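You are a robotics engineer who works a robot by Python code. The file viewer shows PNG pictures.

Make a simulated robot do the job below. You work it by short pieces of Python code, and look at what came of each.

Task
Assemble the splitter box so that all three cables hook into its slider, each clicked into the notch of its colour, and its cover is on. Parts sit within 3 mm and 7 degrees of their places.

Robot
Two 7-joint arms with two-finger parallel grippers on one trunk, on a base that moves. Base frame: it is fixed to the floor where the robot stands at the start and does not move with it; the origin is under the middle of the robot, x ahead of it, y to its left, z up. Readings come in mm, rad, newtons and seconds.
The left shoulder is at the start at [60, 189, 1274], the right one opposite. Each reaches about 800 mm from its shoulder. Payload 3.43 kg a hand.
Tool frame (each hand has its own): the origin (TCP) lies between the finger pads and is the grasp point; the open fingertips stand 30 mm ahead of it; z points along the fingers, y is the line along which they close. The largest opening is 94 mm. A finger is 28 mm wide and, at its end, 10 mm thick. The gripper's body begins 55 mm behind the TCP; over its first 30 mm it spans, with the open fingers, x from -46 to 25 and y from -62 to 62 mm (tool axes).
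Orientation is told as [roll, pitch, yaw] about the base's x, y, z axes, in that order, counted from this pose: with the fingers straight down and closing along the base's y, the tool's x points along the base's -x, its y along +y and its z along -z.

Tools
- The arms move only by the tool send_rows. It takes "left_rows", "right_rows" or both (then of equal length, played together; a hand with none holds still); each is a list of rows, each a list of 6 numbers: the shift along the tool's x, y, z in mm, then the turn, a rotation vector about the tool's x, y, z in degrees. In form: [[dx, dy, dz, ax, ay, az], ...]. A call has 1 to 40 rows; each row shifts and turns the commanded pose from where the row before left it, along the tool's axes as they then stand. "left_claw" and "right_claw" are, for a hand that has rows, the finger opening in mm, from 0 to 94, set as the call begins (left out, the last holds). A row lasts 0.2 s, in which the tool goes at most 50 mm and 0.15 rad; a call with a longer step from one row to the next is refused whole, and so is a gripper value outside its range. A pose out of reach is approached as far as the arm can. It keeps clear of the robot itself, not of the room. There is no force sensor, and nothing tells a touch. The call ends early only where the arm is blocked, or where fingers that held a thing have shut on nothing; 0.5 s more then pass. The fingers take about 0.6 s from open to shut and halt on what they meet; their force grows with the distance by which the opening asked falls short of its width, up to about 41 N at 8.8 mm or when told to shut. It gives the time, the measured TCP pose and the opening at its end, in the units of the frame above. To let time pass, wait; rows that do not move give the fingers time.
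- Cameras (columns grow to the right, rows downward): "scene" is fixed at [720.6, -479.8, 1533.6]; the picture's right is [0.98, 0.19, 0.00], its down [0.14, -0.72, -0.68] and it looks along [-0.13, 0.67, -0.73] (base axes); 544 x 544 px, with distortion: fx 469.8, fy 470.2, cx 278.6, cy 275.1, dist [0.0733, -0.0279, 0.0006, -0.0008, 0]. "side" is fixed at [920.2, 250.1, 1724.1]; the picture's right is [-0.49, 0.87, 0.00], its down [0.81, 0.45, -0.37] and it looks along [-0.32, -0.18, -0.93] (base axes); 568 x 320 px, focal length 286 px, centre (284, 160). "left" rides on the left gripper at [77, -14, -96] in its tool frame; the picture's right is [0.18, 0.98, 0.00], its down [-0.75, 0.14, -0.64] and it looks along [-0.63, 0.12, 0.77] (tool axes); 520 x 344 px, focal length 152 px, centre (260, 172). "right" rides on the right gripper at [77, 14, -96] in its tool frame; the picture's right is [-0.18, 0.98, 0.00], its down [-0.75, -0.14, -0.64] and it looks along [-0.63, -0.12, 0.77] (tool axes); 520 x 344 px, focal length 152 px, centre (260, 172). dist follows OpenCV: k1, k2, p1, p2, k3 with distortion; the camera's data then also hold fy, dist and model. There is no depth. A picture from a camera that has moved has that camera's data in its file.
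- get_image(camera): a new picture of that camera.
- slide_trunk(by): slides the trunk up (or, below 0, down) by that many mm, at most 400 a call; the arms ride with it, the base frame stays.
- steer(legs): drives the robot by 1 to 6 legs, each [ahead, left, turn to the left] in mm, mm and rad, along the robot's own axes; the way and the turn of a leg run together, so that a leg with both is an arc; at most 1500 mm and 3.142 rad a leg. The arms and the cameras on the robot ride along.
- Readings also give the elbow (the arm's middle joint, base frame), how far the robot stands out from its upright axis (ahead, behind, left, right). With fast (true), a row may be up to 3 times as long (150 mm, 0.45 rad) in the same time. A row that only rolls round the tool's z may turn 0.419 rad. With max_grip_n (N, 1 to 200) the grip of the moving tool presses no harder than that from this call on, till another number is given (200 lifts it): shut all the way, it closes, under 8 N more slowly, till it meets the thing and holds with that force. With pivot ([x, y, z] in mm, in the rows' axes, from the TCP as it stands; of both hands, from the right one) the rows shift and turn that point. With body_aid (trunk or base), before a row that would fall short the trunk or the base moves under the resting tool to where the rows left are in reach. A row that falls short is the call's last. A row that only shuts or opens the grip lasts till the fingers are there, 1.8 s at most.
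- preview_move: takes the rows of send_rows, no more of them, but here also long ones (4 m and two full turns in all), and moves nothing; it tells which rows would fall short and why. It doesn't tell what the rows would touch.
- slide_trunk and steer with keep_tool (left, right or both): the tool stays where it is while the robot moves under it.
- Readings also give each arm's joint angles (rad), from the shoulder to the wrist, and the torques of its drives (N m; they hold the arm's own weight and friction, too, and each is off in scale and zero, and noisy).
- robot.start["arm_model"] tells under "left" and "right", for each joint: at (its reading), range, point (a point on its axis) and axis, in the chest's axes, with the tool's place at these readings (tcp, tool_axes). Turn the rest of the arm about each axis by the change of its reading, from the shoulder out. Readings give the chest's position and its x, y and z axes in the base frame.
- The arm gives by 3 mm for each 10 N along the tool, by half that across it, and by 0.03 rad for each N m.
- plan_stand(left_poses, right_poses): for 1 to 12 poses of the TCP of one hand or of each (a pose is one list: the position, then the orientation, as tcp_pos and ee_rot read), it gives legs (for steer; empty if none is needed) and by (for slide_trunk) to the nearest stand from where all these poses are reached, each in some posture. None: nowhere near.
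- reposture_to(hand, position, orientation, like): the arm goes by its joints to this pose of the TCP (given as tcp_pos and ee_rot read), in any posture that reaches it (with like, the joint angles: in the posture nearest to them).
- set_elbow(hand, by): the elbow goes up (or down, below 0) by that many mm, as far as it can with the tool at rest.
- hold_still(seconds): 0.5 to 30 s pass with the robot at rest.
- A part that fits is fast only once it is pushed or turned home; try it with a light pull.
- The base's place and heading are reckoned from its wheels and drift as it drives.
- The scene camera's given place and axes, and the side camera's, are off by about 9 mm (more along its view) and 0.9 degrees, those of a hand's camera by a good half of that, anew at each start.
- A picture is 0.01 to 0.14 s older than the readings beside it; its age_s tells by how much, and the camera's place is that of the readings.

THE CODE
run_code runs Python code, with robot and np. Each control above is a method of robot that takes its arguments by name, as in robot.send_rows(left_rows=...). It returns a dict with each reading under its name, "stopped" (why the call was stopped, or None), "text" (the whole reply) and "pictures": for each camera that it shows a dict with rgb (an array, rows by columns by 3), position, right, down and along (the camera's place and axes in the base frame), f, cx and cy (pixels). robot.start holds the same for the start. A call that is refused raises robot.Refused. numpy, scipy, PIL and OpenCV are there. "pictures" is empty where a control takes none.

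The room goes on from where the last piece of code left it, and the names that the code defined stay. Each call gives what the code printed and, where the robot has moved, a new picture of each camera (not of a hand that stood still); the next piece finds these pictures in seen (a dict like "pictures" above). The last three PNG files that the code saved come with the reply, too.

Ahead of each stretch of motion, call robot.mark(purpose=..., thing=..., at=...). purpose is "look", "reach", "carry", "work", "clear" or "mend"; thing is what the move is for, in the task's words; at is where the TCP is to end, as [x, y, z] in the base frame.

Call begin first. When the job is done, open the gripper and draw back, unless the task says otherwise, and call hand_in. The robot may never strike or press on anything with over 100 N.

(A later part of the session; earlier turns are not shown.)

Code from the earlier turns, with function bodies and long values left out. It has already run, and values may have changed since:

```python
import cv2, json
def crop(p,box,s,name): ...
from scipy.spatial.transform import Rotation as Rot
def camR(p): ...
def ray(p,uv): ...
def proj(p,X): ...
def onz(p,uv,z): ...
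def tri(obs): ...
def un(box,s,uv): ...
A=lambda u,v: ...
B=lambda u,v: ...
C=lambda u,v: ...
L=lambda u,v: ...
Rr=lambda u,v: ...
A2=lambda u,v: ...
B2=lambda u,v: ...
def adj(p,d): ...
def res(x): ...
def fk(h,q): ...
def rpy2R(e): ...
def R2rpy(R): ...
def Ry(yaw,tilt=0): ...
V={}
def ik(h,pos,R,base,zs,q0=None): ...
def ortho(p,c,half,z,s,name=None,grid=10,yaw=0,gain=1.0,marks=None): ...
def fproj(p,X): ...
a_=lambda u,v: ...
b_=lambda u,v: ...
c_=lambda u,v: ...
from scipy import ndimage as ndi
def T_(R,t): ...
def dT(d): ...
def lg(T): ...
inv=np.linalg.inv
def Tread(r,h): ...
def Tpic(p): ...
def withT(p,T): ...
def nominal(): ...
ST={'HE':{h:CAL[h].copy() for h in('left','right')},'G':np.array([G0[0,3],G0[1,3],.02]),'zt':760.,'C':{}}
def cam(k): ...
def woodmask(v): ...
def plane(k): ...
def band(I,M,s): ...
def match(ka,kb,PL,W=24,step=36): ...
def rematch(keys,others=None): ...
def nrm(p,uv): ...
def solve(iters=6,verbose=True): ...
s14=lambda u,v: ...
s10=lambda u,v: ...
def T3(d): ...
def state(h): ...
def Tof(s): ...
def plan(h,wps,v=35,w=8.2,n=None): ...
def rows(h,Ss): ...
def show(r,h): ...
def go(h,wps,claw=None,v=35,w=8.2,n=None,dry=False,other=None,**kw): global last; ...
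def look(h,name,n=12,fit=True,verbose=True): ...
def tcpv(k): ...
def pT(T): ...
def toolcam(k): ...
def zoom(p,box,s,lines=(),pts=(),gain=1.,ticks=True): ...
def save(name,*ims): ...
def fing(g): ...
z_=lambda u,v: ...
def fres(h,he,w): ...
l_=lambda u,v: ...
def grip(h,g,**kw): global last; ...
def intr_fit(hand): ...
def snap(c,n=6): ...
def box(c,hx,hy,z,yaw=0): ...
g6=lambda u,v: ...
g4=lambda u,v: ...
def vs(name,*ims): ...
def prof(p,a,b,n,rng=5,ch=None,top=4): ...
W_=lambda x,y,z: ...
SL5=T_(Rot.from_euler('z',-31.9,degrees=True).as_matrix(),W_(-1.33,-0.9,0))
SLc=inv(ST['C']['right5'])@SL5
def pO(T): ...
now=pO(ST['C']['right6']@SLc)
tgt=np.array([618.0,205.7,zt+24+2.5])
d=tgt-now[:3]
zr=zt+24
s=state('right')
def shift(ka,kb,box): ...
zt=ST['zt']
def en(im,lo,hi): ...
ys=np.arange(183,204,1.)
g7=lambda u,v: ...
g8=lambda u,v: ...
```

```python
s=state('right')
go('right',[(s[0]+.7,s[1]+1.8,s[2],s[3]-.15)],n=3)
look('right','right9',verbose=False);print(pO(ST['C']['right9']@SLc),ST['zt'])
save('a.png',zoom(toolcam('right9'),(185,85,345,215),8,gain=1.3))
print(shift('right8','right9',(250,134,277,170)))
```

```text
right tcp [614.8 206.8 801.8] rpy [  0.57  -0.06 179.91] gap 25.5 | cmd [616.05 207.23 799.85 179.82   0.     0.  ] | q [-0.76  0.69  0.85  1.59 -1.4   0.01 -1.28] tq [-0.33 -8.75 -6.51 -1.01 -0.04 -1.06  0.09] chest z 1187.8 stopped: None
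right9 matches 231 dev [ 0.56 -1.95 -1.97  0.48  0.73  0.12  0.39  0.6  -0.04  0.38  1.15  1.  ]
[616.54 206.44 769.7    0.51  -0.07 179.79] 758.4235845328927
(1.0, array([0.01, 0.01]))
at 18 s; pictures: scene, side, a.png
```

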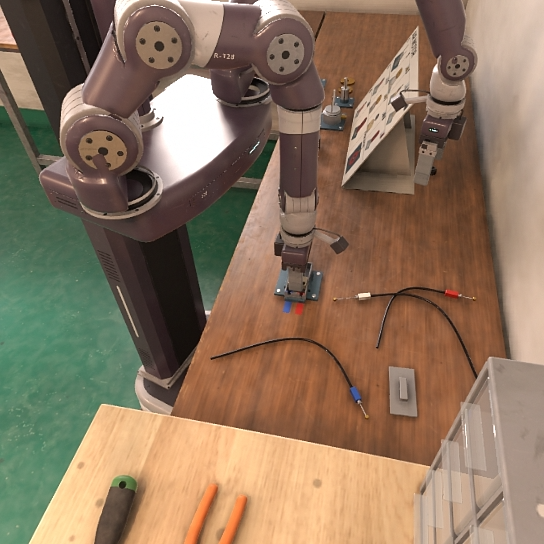

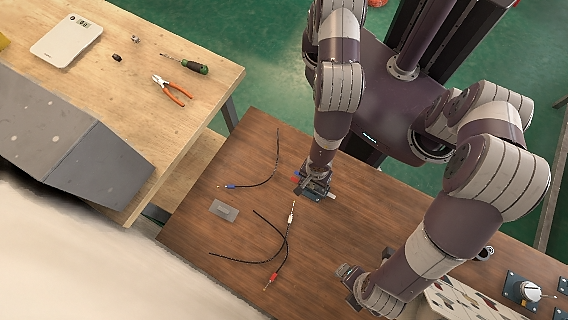

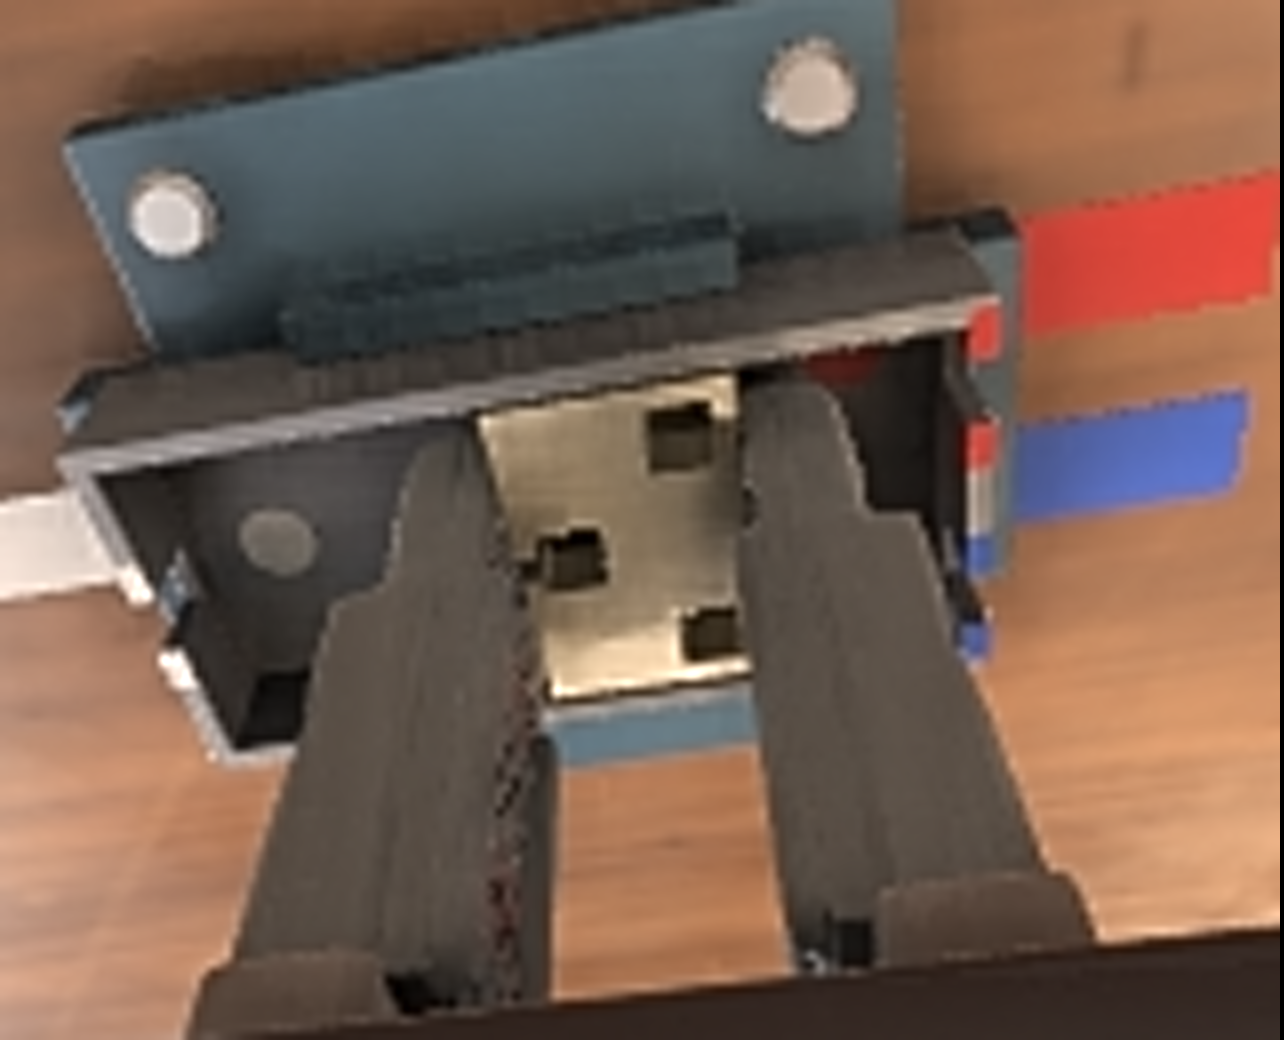

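```python
zt=ST['zt']
def plview(p,o,ex,ey,half,s,grid=5,lo=0,hi=255):
    hx,hy=half;xs=(np.arange(int(2*hx*s))-hx*s)/s;ys=-(np.arange(int(2*hy*s))-hy*s)/s;gx,gy=np.meshgrid(xs,ys)
    X=np.array(o,float)+gx.reshape(-1,1)*np.array(ex,float)+gy.reshape(-1,1)*np.array(ey,float)
    uv=fproj(p,X).reshape(*gx.shape,2).astype(np.float32);im=en(cv2.remap(p['rgbf'].astype(np.float32),uv[...,0],uv[...,1],cv2.INTER_CUBIC),lo,hi)
    for g in np.arange(-(hx//grid)*grid,hx+.1,grid):
        u=int(round((g+hx)*s));cv2.putText(im,'%d'%g,(u-8,12),0,.4,(255,255,0),1)
        for g2 in np.arange(-(hy//grid)*grid,hy+.1,grid): cv2.drawMarker(im,(u,int(round((hy-g2)*s))),(0,255,255),cv2.MARKER_CROSS,5,1)
    for g2 in np.arange(-(hy//grid)*grid,hy+.1,grid): cv2.putText(im,'%d'%g2,(2,int((hy-g2)*s)+4),0,.4,(255,255,0),1)
    return im
vs('a.png',*[plview(cam(k),(617.7,260.2,zt+15),(1,0,0),(0,0,1),(25,12),12,lo=10,hi=hi) for k,hi in[('right6',130),('right7',130),('right9',130),('scene0',255)]])
save('b.png',*[en(ortho(cam(k),(618,228),(22,36),zt+9,10,grid=10),lo,hi) for k,lo,hi in[('right6',45,100),('right7',30,90),('right9',40,110)]])
ys=np.arange(200,246,1.5)
for k in['right1','right2','scene0','side0','left0','right6']:
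    p=cam(k);xs=np.arange(608,628,.5) if k not in('right6','right7') else np.arange(622,628,.5)
    X=np.array([(x,y,zt+9) for y in ys for x in xs]);uv=fproj(p,X);I=ndi.map_coordinates(p['rgbf'].mean(2),[uv[:,1],uv[:,0]],order=1).reshape(len(ys),-1).mean(1)
    print(k,np.round(I).astype(int))
print(ys)
for k in['right2','right7','right9']:
    p=cam(k);zr=zt+24;print(k,'N',prof(p,(629,261.3,zr),(637,261.3,zr),(0,1,0),3.5,top=2),'S',prof(p,(614,168.4,zr),(620,168.4,zr),(0,1,0),3.5,top=2))
p=cam('right9');print('slider edges',prof(p,(633,193,zt+22.3),(635.5,193,zt+22.3),(0,1,0),3,top=1),prof(p,(631,219,zt+22.3),(635.5,219,zt+22.3),(0,1,0),3,top=1))
save('c.png',zoom(V['left2'],(0,95,75,140),12),zoom(V['left1'],(20,60,100,125),7))
```

```text
right1 [102 103 104 106 107 108 109 109 108 108 107 106 106 105 105 104 104 103 103 102 102 101 101 100 100  99  98  97  96  93  98]
right2 [94 96 98 99 99 99 99 99 98 97 96 96 96 96 95 96 96 97 97 97 96 95 94 93 92 91 90 89 87 85 89]
scene0 [125 125 125 125 125 125 124 124 124 124 124 125 125 124 123 123 123 123 122 122 121 120 119 117 115 113 111 109 106 104 108]
side0 [ 98  98  98  99 100 102 103 103 104 104 103 103 103 103 103 103 103 104 104 104 104 103 103 102 102 102 101  99  97  97 100]
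left0 [83 88 90 90 90 90 92 93 93 92 94 94 95 95 94 94 94 93 93 92 91 90 90 89 88 86 83 81 79 79 80]
right6 [110 110 110 112 111 111 111 113 113 113 112 112 115 113 115 110  96  73  75  76  76  77  76  76  76  75  74  74  73  72  70]
[200.  201.5 203.  204.5 206.  207.5 209.  210.5 212.  213.5 215.  216.5 218.  219.5 221.  222.5 224.  225.5 227.  228.5 230.  231.5 233.  234.5 236.  237.5
 239.  240.5 242.  243.5 245. ]
right2 N [(-1.1, 63), (1.5, -64)] S [(-1.4, 45), (1.7, -56)]
right7 N [(-1.3, 75), (1.2, 31)] S [(-1.5, 44), (1.5, -60)]
right9 N [(-0.9, 71), (1.6, 48)] S [(0.9, 37), (2.0, -119)]
slider edges [(0.2, 111)] [(0.6, -100)]
at 18 s; pictures: a.png, b.png, c.png
```

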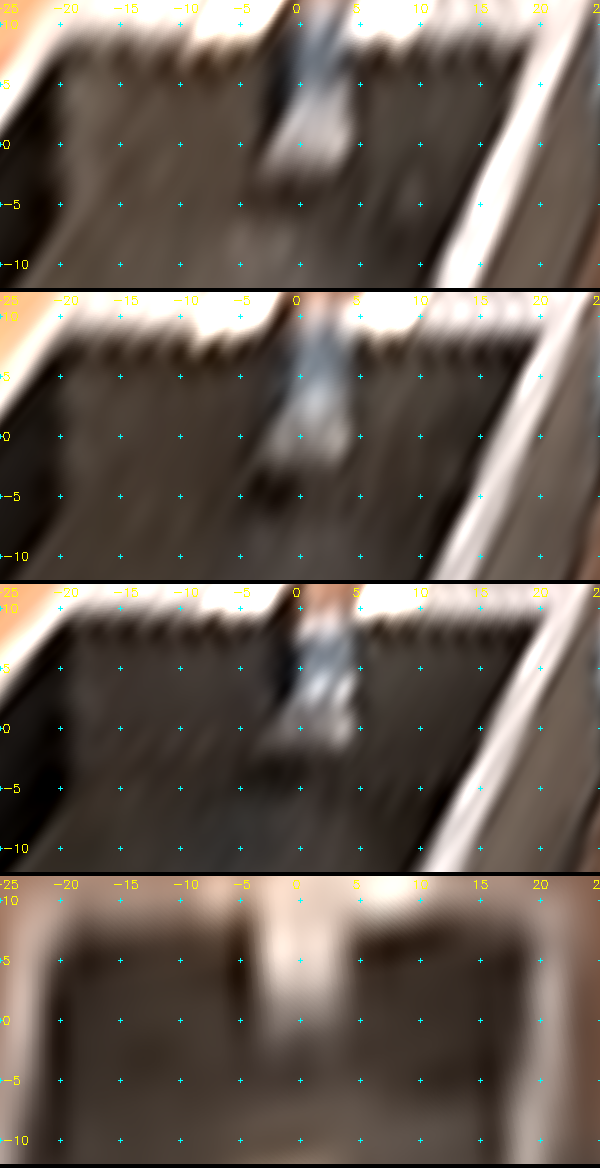

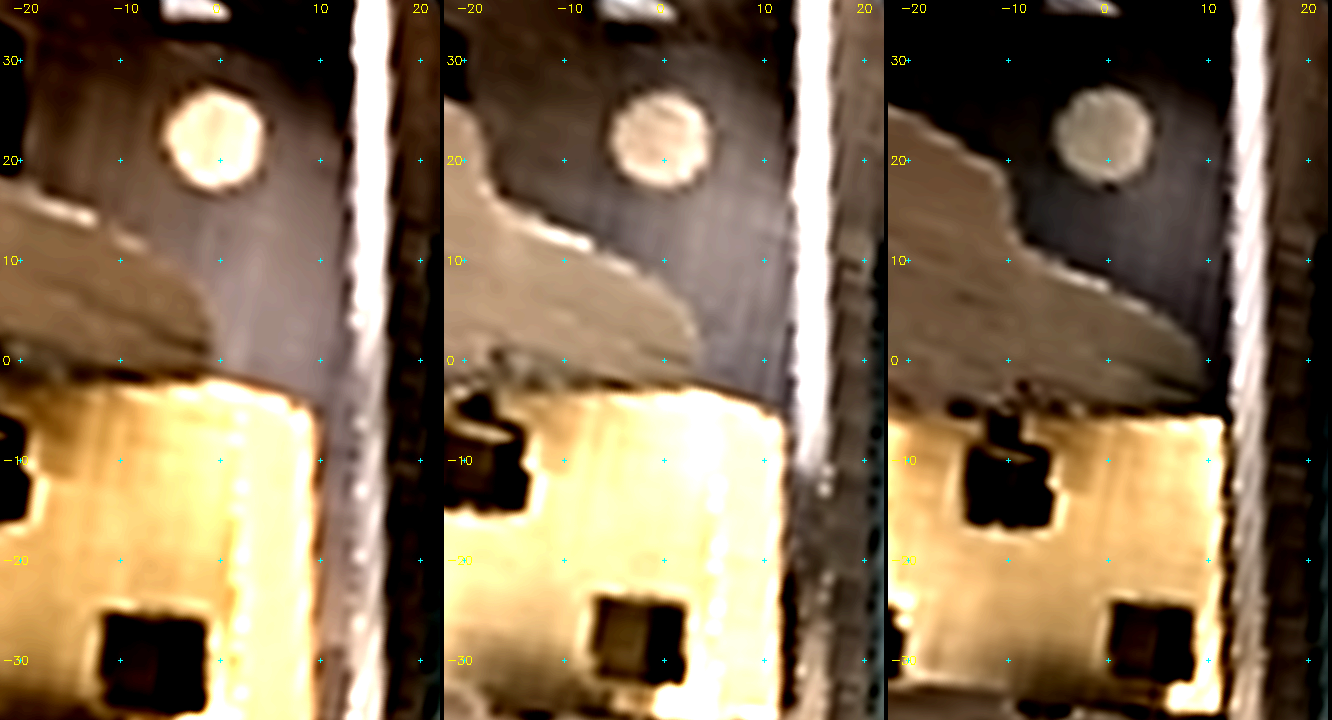

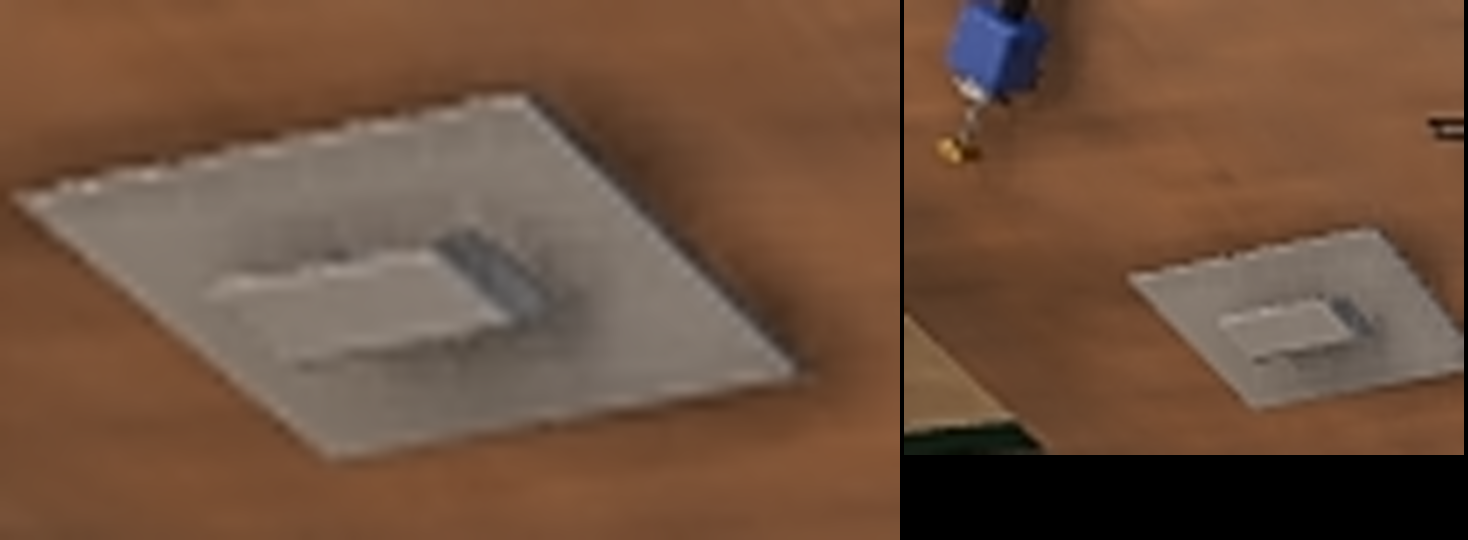

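```python
s=state('right')
go('right',[(s[0],s[1]+1.1,s[2],s[3])],n=2)
look('right','right10',verbose=False);print(pO(ST['C']['right10']@SLc),ST['zt'])
save('a.png',zoom(toolcam('right10'),(185,85,345,215),8,gain=1.3))
print(shift('right8','right10',(250,134,277,170)))
```

```text
right tcp [615.3 208.5 801.2] rpy [  0.46   0.   179.79] gap 25.5 | cmd [616.05 208.33 799.85 179.82   0.     0.  ] | q [-0.76  0.69  0.86  1.59 -1.39  0.01 -1.28] tq [-0.59 -8.86 -7.2  -0.07  0.08 -0.75  0.19] chest z 1187.6 stopped: None
right10 matches 271 dev [-1.2  -1.21 -0.13  0.34  0.15  0.02 -0.49  1.75 -1.13  0.69  0.74 -0.46]
[616.55 207.53 769.8    0.35  -0.06 179.84] 758.448674837612
(1.0, array([0.  , 0.02]))
at 19 s; pictures: scene, side, a.png
```

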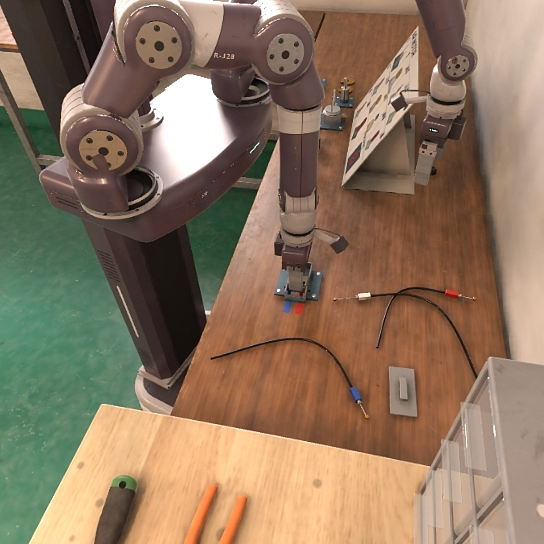

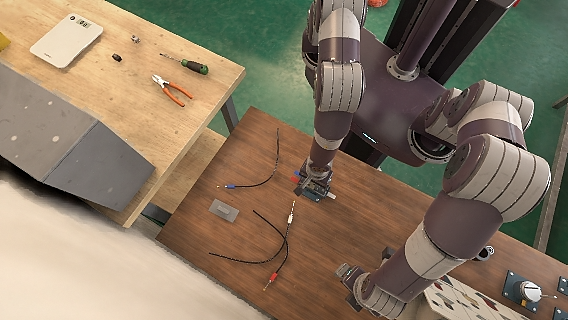

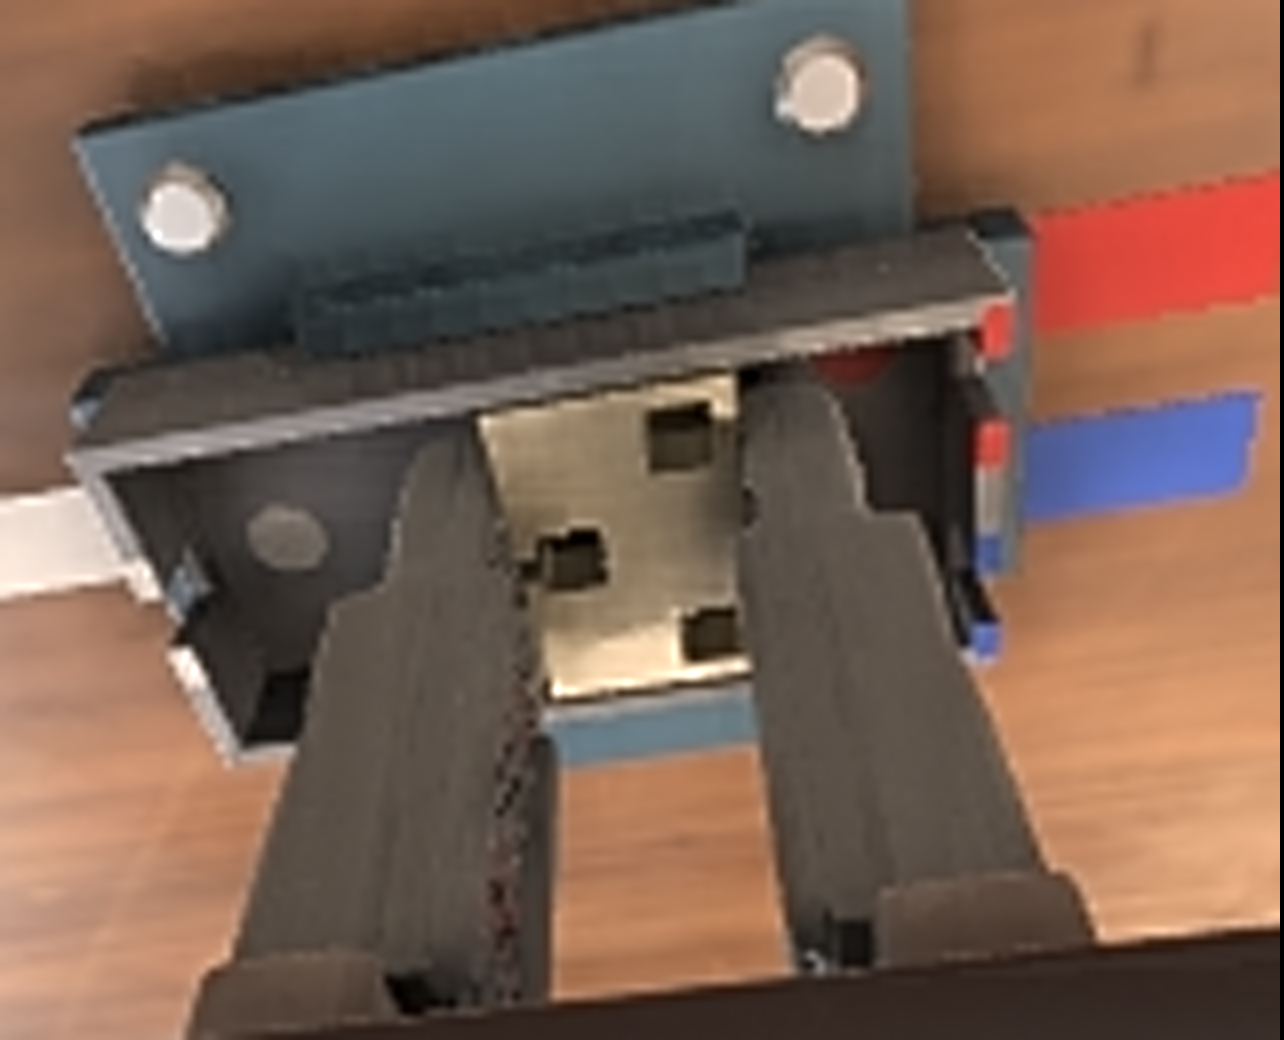

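```python
s=state('right')
go('right',[(615.8,205.6,801.8,179.7)],n=2)
look('right','right11',verbose=False);print(pO(ST['C']['right11']@SLc),ST['zt']);zt=ST['zt'];zr=zt+24
for k in['right2','right7','right11']:
    p=cam(k);print(k,'N',prof(p,(629,261.3,zr),(636,261.3,zr),(0,1,0),3.5,top=2),'S',prof(p,(614,168.4,zr),(620,168.4,zr),(0,1,0),3.5,top=2),[prof(p,(639.5,y0,zr),(639.5,y1,zr),(1,0,0),3.5,top=2) for y0,y1 in[(172,187),(230,255)]])
```

```text
right tcp [617.6 205.8 802.3] rpy [  0.11  -0.06 179.68] gap 25.5 | cmd [615.8 205.6 801.8 179.7   0.    0. ] | q [-0.75  0.68  0.87  1.59 -1.4  -0.   -1.28] tq [  0.06 -10.01  -7.5    0.     0.13   0.04   0.17] chest z 1185.3 stopped: None
right11 matches 291 dev [-0.71 -1.25  0.85  0.54  0.38  0.34 -1.85 -0.32  0.14  1.43  0.66 -1.22]
[617.96 206.32 770.08  -0.08  -0.12 179.82] 758.4591962864109
right2 N [(-1.1, 63), (1.5, -62)] S [(-1.4, 45), (1.7, -56)] [[(-2.1, 36), (0.7, -58)], [(-1.8, 40), (1.0, -56)]]
right7 N [(-1.3, 75), (1.3, 42)] S [(-1.5, 44), (1.5, -60)] [[(-2.2, 77), (0.6, -56)], [(-1.7, 63), (1.0, -55)]]
right11 N [(-1.2, 74), (1.5, 44)] S [(0.6, 30), (1.7, -107)] [[(-1.8, 89), (1.0, -59)], [(-1.4, 71), (1.3, -58)]]
at 19 s; pictures: scene, side
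```

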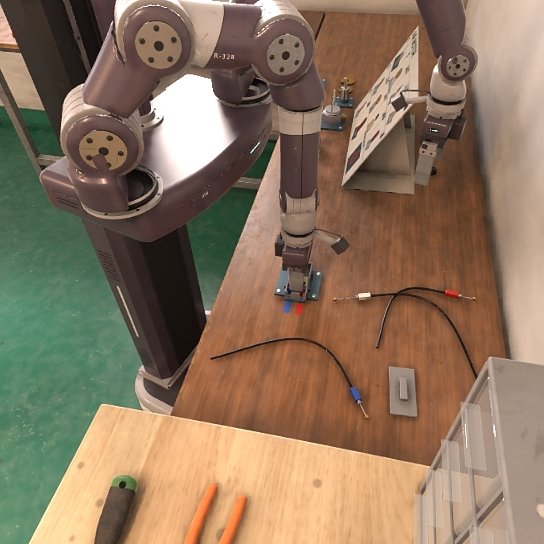

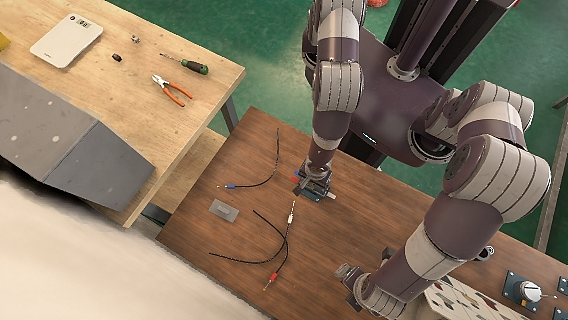

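```python
robot.mark(purpose='clear',thing='slider',at=[617,206,840])
grip('right',31)
look('right','right12',verbose=False);print(pO(ST['C']['right12']@SLc),ST['zt'])
print(shift('right11','right12',(250,134,277,170)))
save('a.png',zoom(toolcam('right11'),(225,110,315,195),8,gain=1.3),zoom(toolcam('right12'),(225,110,315,195),8,gain=1.3))
save('b.png',ortho(cam('right12'),(617.5,206),(26,22),zt+20,14,grid=5,gain=1.3))
```

```text
right tcp [617.9 206.3 802.7] rpy [  0.11  -0.06 179.68] gap 31.4 | cmd [615.8 205.6 801.8 179.7   0.    0. ] | q [-0.75  0.69  0.85  1.6  -1.4   0.   -1.28] tq [  0.29 -10.48  -6.91   0.15   0.08  -0.06   0.21] chest z 1185.5 stopped: None
right12 matches 335 dev [-0.61 -1.2   0.7   0.46  0.3   0.36 -1.9  -0.09  0.1   0.91  0.31 -1.02]
[618.17 206.65 770.46  -0.02  -0.16 179.81] 758.4630361587308
(0.81, array([ 0.24, -1.94]))
at 20 s; pictures: scene, right, side, a.png, b.png
```

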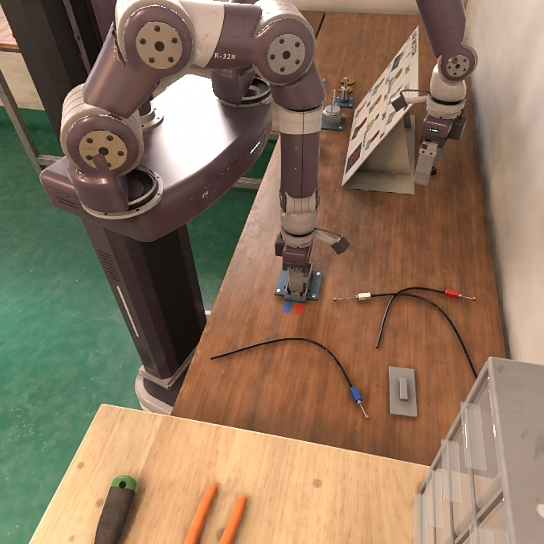

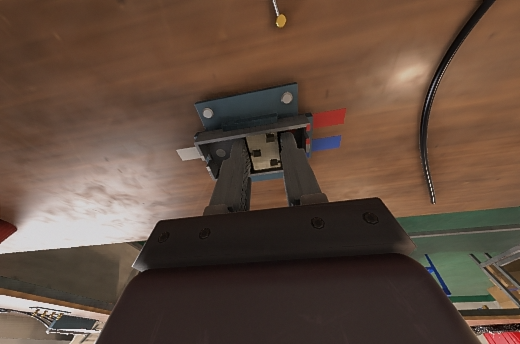

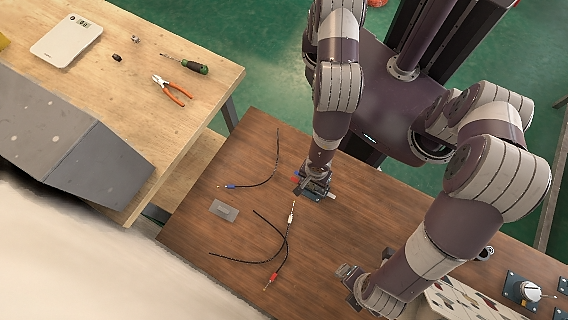

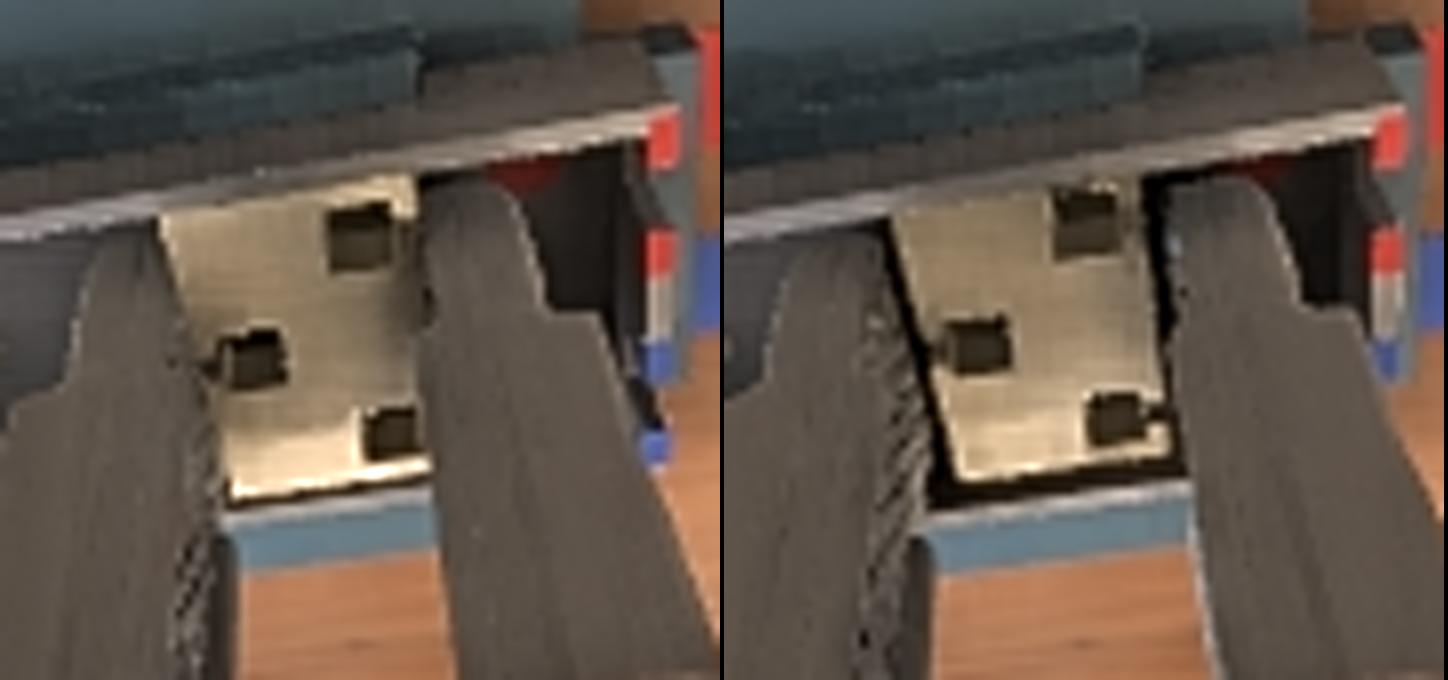

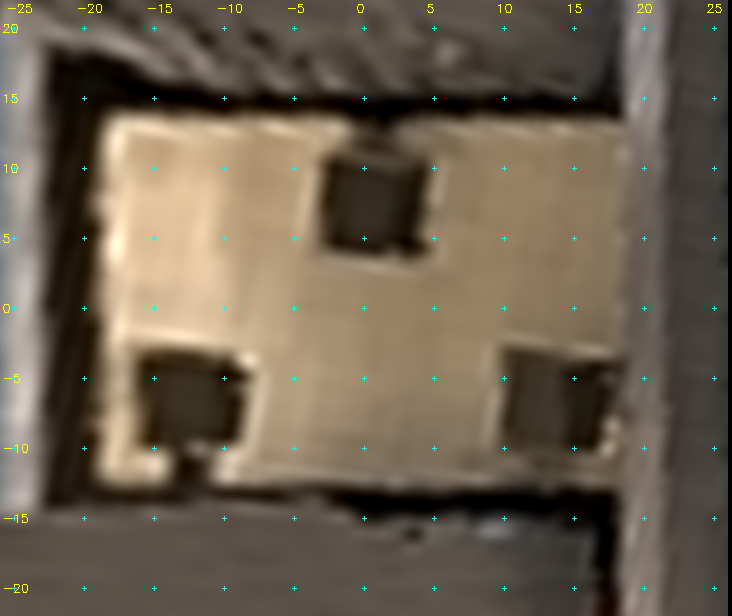

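```python
wp=[(615.8,205.6,830,179.7),(650,150,865,165),(745,-5,860,125),(762.5,-34,832,119)]
go('right',wp,dry=True)
robot.mark(purpose='reach',thing='blue cable',at=[763,-34,790])
go('right',wp)
look('right','right13');print(pT(tcpv('right13')),ST['zt']);zt=ST['zt']
save('a.png',zoom(toolcam('right13'),(200,50,320,190),8))
vs('b.png',*[ortho(cam(k),(771,-48),(40,11),zt+6,14,yaw=119,grid=5) for k in['right13','scene0']])
```

```text
11 every row is in reach
right tcp [762.2 -34.8 831.7] rpy [  0.06  -0.11 119.  ] gap 31.4 | cmd [762.5 -34.  832.  119.    0.    0. ] | q [-0.03  1.41 -0.48  1.88  0.    0.33 -2.34] tq [  0.   -14.57  -8.49  -1.29  -0.01  -0.08   0.23] chest z 1192.0 stopped: None
HE L [-1.36 -1.92 -0.86  0.42  0.38 -0.24] sd [0.25 0.28 0.39 0.06 0.06 0.06]
HE R [-3.84 -1.13  2.98 -0.3  -0.03 -0.33] sd [0.13 0.2  0.27 0.03 0.04 0.04]
G [ 6.43 -3.56  0.95] zt 758.72 +- 0.35
right13 matches 390 dev [ 0.15 -2.2   1.18  0.09  0.3   0.57  0.91  1.28 -0.7  -0.35  0.78  0.37]
[761.79 -35.65 832.12   0.1   -0.02 118.96] 758.7195574103357
at 23 s; pictures: scene, right, side, a.png, b.png
```

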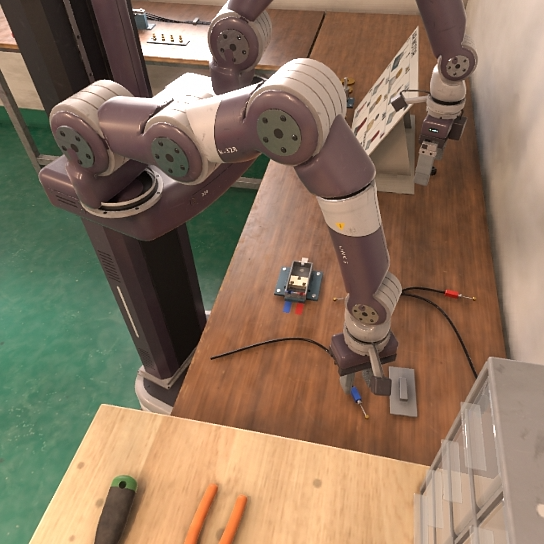

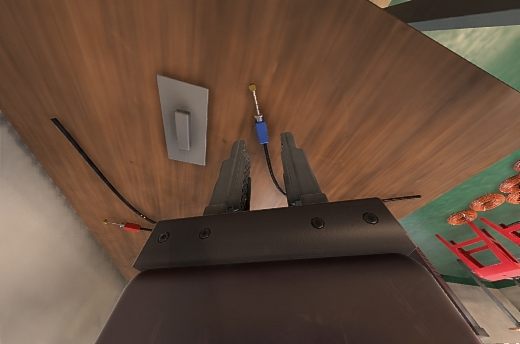

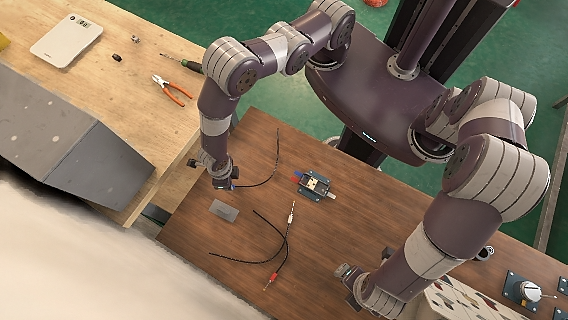

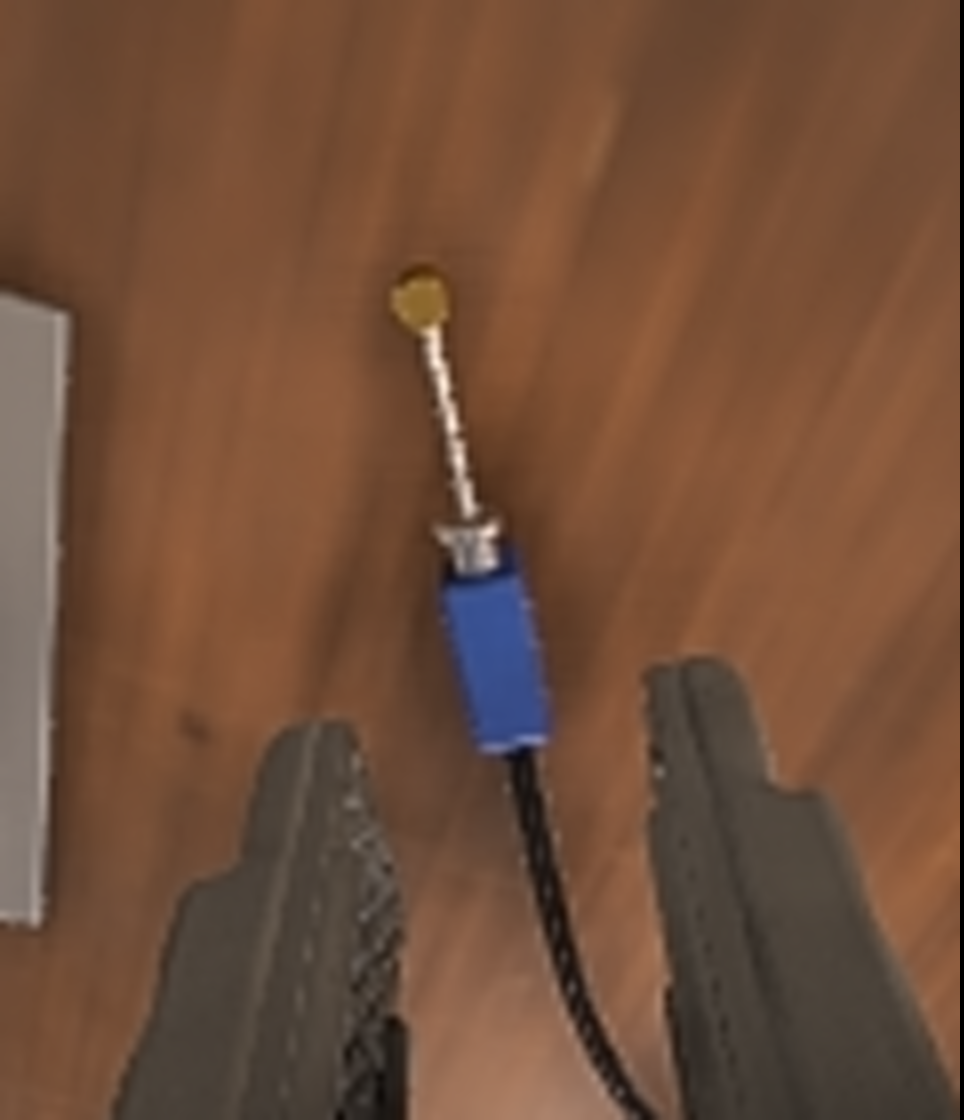

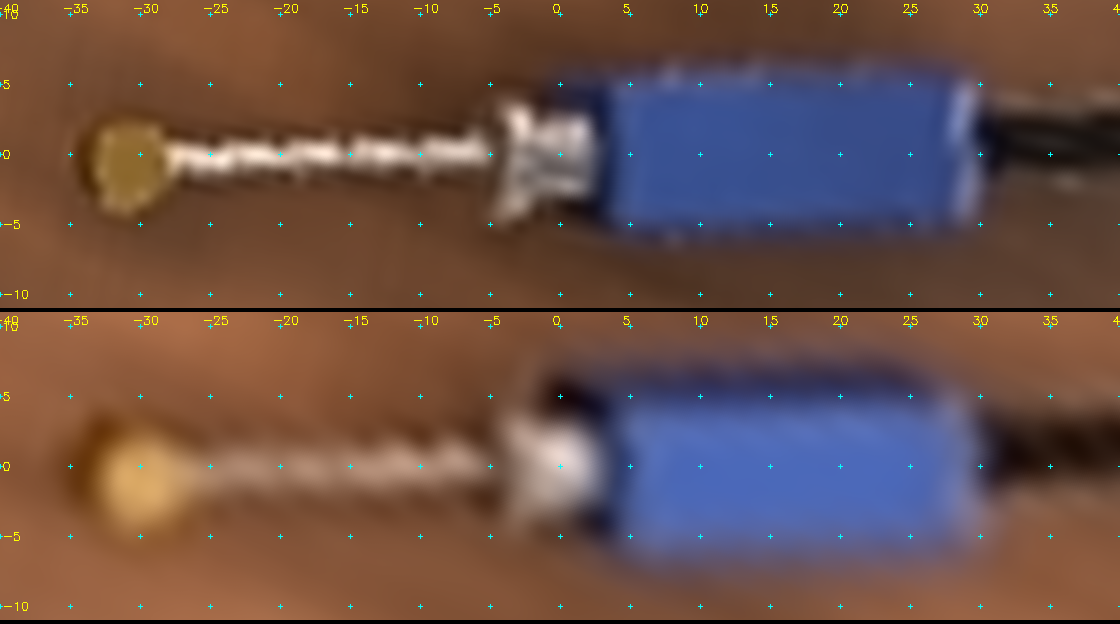

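```python
go('right',[(763.2,-33.1,790.3,120.1)],v=22)
look('right','right14',verbose=False);print(pT(tcpv('right14')),ST['zt']);zt=ST['zt']
save('a.png',zoom(toolcam('right14'),(215,75,315,195),9,fing(31.4)))
vs('b.png',*[ortho(cam(k),(771,-48),(40,11),zt+5.5,14,yaw=120,grid=5) for k in['right13','right14','left1']])
```

```text
right tcp [763.3 -35.4 790.7] rpy [ -0.06   0.   119.75] gap 31.4 | cmd [763.2 -33.1 790.3 120.1   0.    0. ] | q [-0.03  1.49 -0.45  1.8   0.    0.29 -2.35] tq [  0.78 -14.79  -8.54  -0.74   0.04  -0.06   0.13] chest z 1184.4 stopped: None
right14 matches 347 dev [-1.67 -1.29 -0.5  -0.43 -0.37  0.93 -1.54  0.92 -0.51 -0.38  0.18 -0.88]
[762.36 -34.88 791.01  -0.01   0.02 119.85] 758.7047011406169
at 24 s; pictures: scene, right, side, a.png, b.png
```

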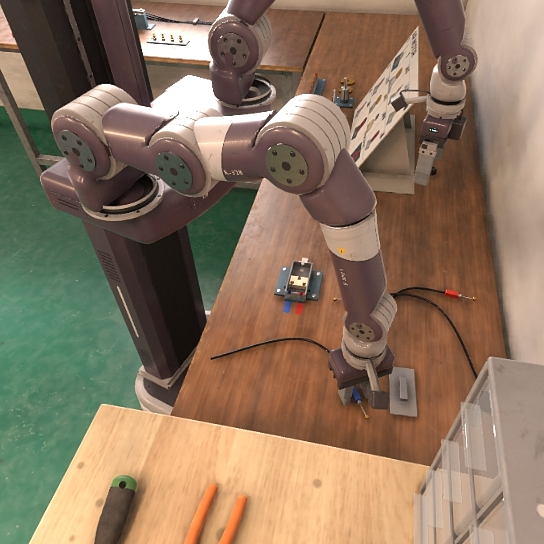

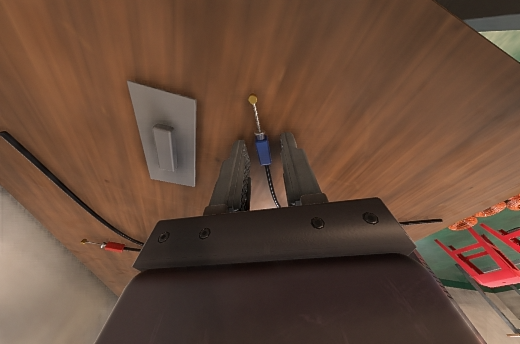

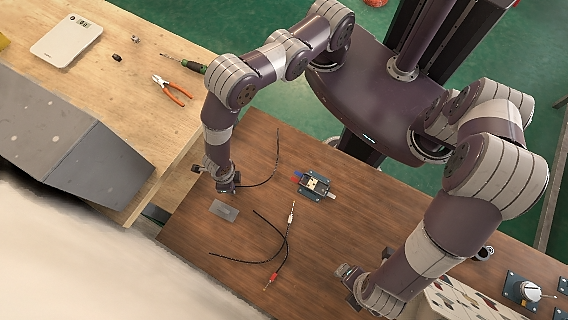

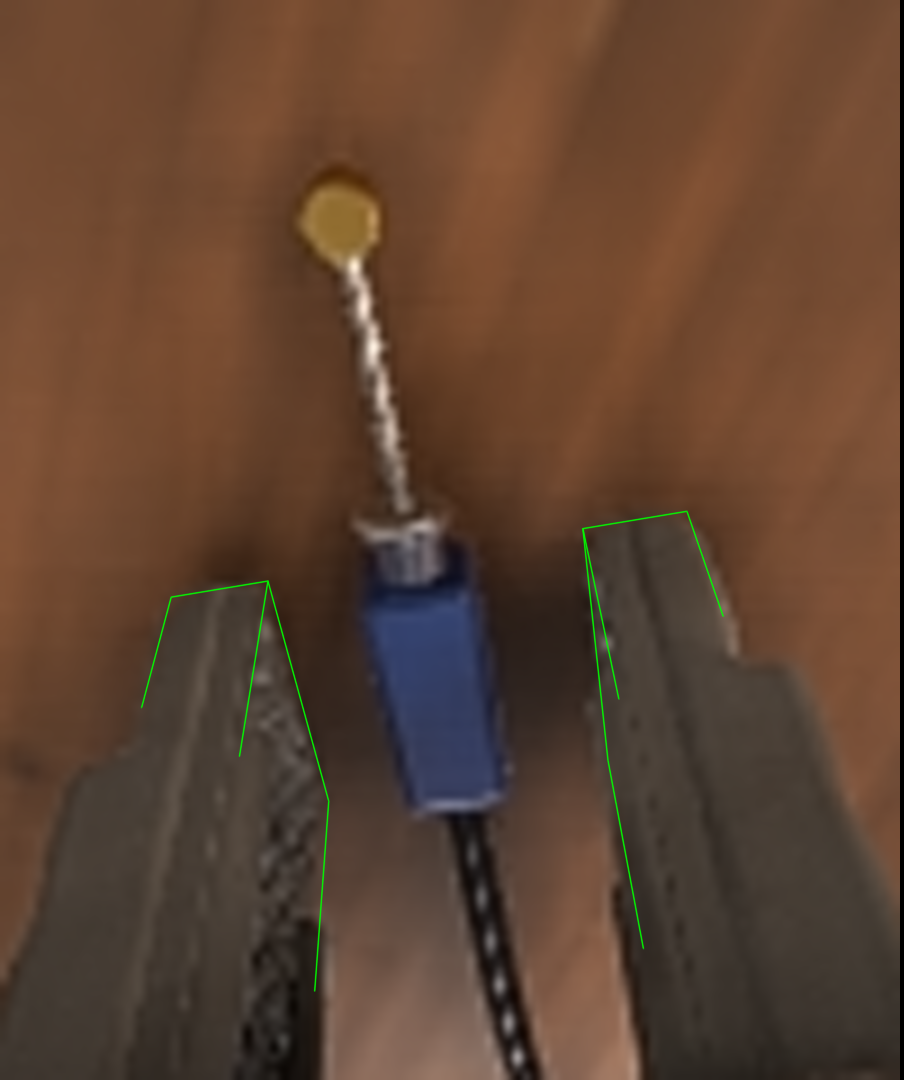

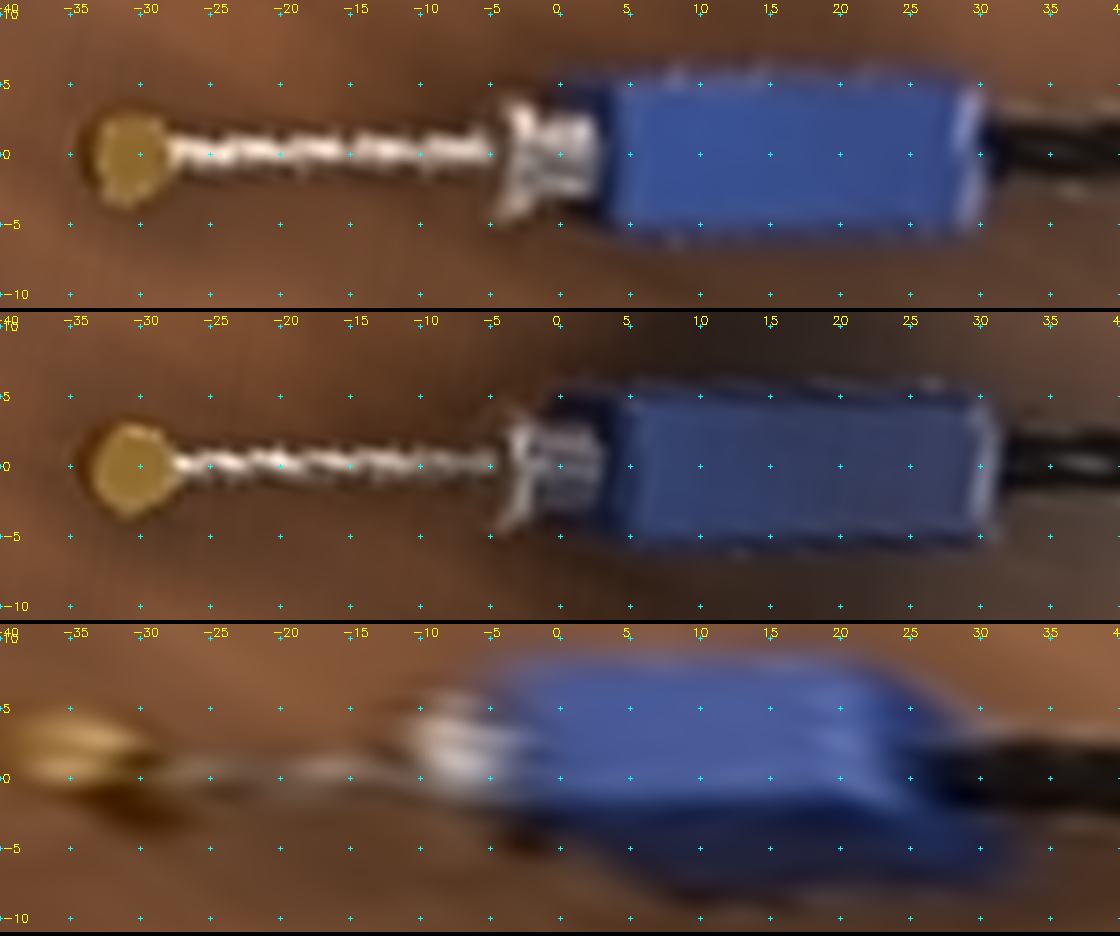

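```python
grip('right',0,max_grip_n=200)
look('right','right15',verbose=False);print(pT(tcpv('right15')),ST['zt']);zt=ST['zt']
vs('b.png',*[ortho(cam(k),(771,-48),(40,11),zt+5.5,14,yaw=120,grid=5) for k in['right14','right15']])
wp=[(760,-30,830,124),(690,30,865,195),(612,115,850,260),(604,152,832,269.6)]
go('right',wp,dry=True)
```

```text
right tcp [763.3 -35.6 790.7] rpy [  0.06  -0.11 119.75] gap 9.6 | cmd [763.2 -33.1 790.3 120.1   0.    0. ] | q [-0.03  1.5  -0.45  1.8   0.    0.29 -2.35] tq [  0.12 -14.65  -8.52  -1.13   0.05  -0.18   0.14] chest z 1184.4 stopped: None
right15 matches 412 dev [-1.58 -1.28 -0.49 -0.35 -0.56  0.8  -1.55  0.99 -0.54  0.22  0.98 -0.85]
[762.33 -35.09 791.02   0.03  -0.   119.85] 758.7015761873898
21 right hand would fall short: row 8, 10 (row 8: joint 7 at its end (1 is at the shoulder); short by 10.0 mm and 0.14 rad; another posture of the arm reaches the last pose; with body_aid the robot looks for a place from which the rows are in reach)
at 25 s; pictures: scene, right, side, b.png
```

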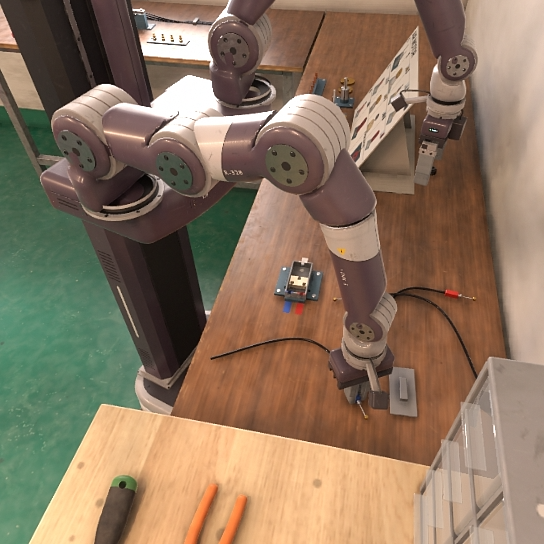

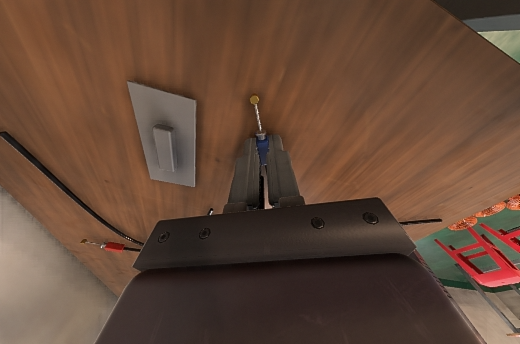

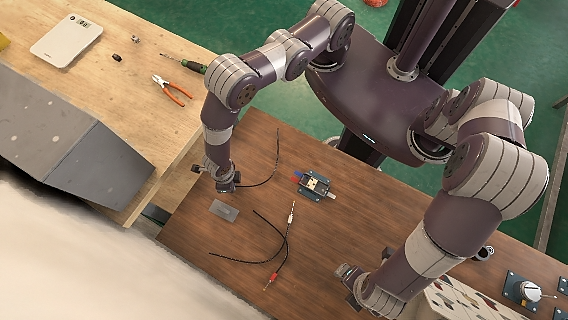

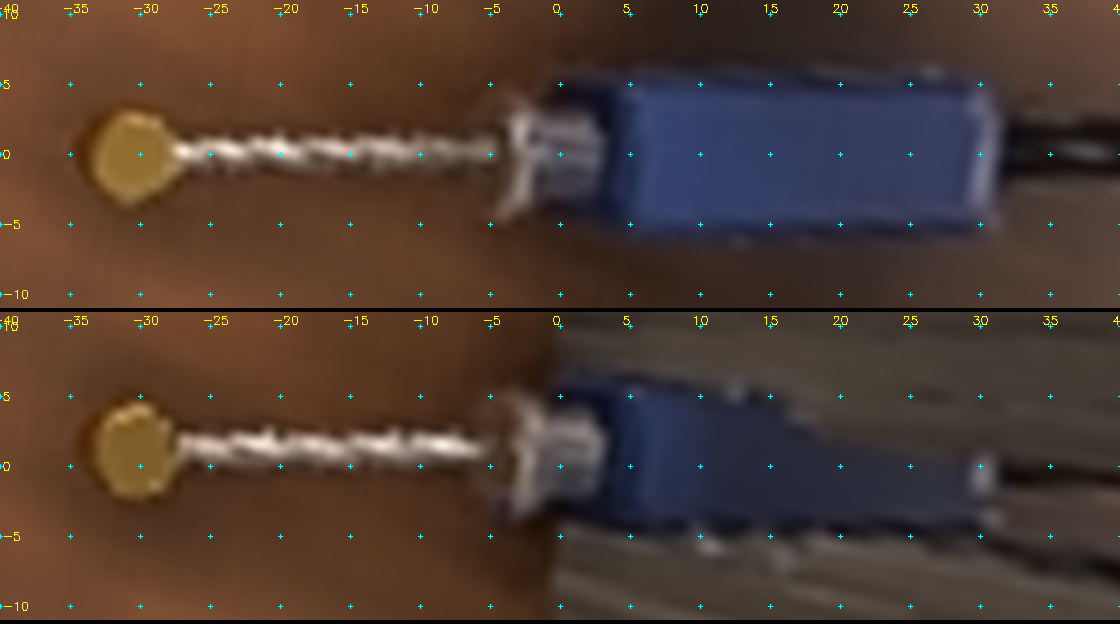

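```python
for wp in [[(760,-31,820,120.5),(655,45,840,138),(620,100,840,200),(604,152,832,269.6)],
 [(760,-31,820,120.5),(640,45,838,130),(615,100,838,195),(604,152,832,269.6)],
 [(760,-31,820,120.5),(665,55,835,145),(630,110,835,200),(604,152,832,269.6)]]:
    go('right',wp,dry=True)
```

```text
22 every row is in reach
24 every row is in reach
21 every row is in reach
at 25 s; pictures: scene, side
```

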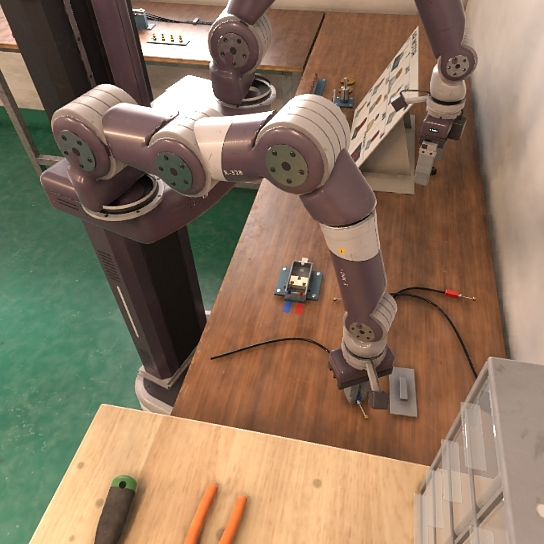

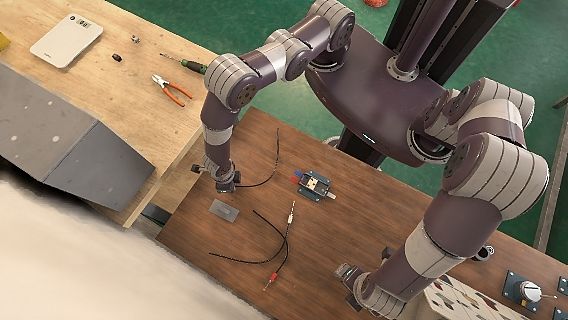

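```python
robot.mark(purpose='carry',thing='blue cable',at=[604,152,801])
go('right',wp)
look('right','right16',verbose=False);print(pT(tcpv('right16')),ST['zt']);zt=ST['zt']
save('a.png',zoom(toolcam('right16'),(200,30,340,175),8))
```

```text
right tcp [609.7 154.1 836.1] rpy [ -4.18  -0.92 -90.64] gap 9.6 | cmd [604.  152.  832.  269.6   0.    0. ] | q [-0.58  1.15 -0.48  2.55 -1.38 -0.01 -3.03] tq [  0.47 -10.95  -5.7    0.96   0.14  -0.03   0.22] chest z 1144.4 stopped: None
right16 matches 292 dev [ 0.65 -1.4   0.62 -0.12  0.09  0.39 -0.31  0.5  -1.25  0.62  0.97 -0.17]
[610.05 153.93 836.83  -4.25  -0.8  -90.63] 758.7220789046617
at 31 s; pictures: scene, right, side, a.png
```

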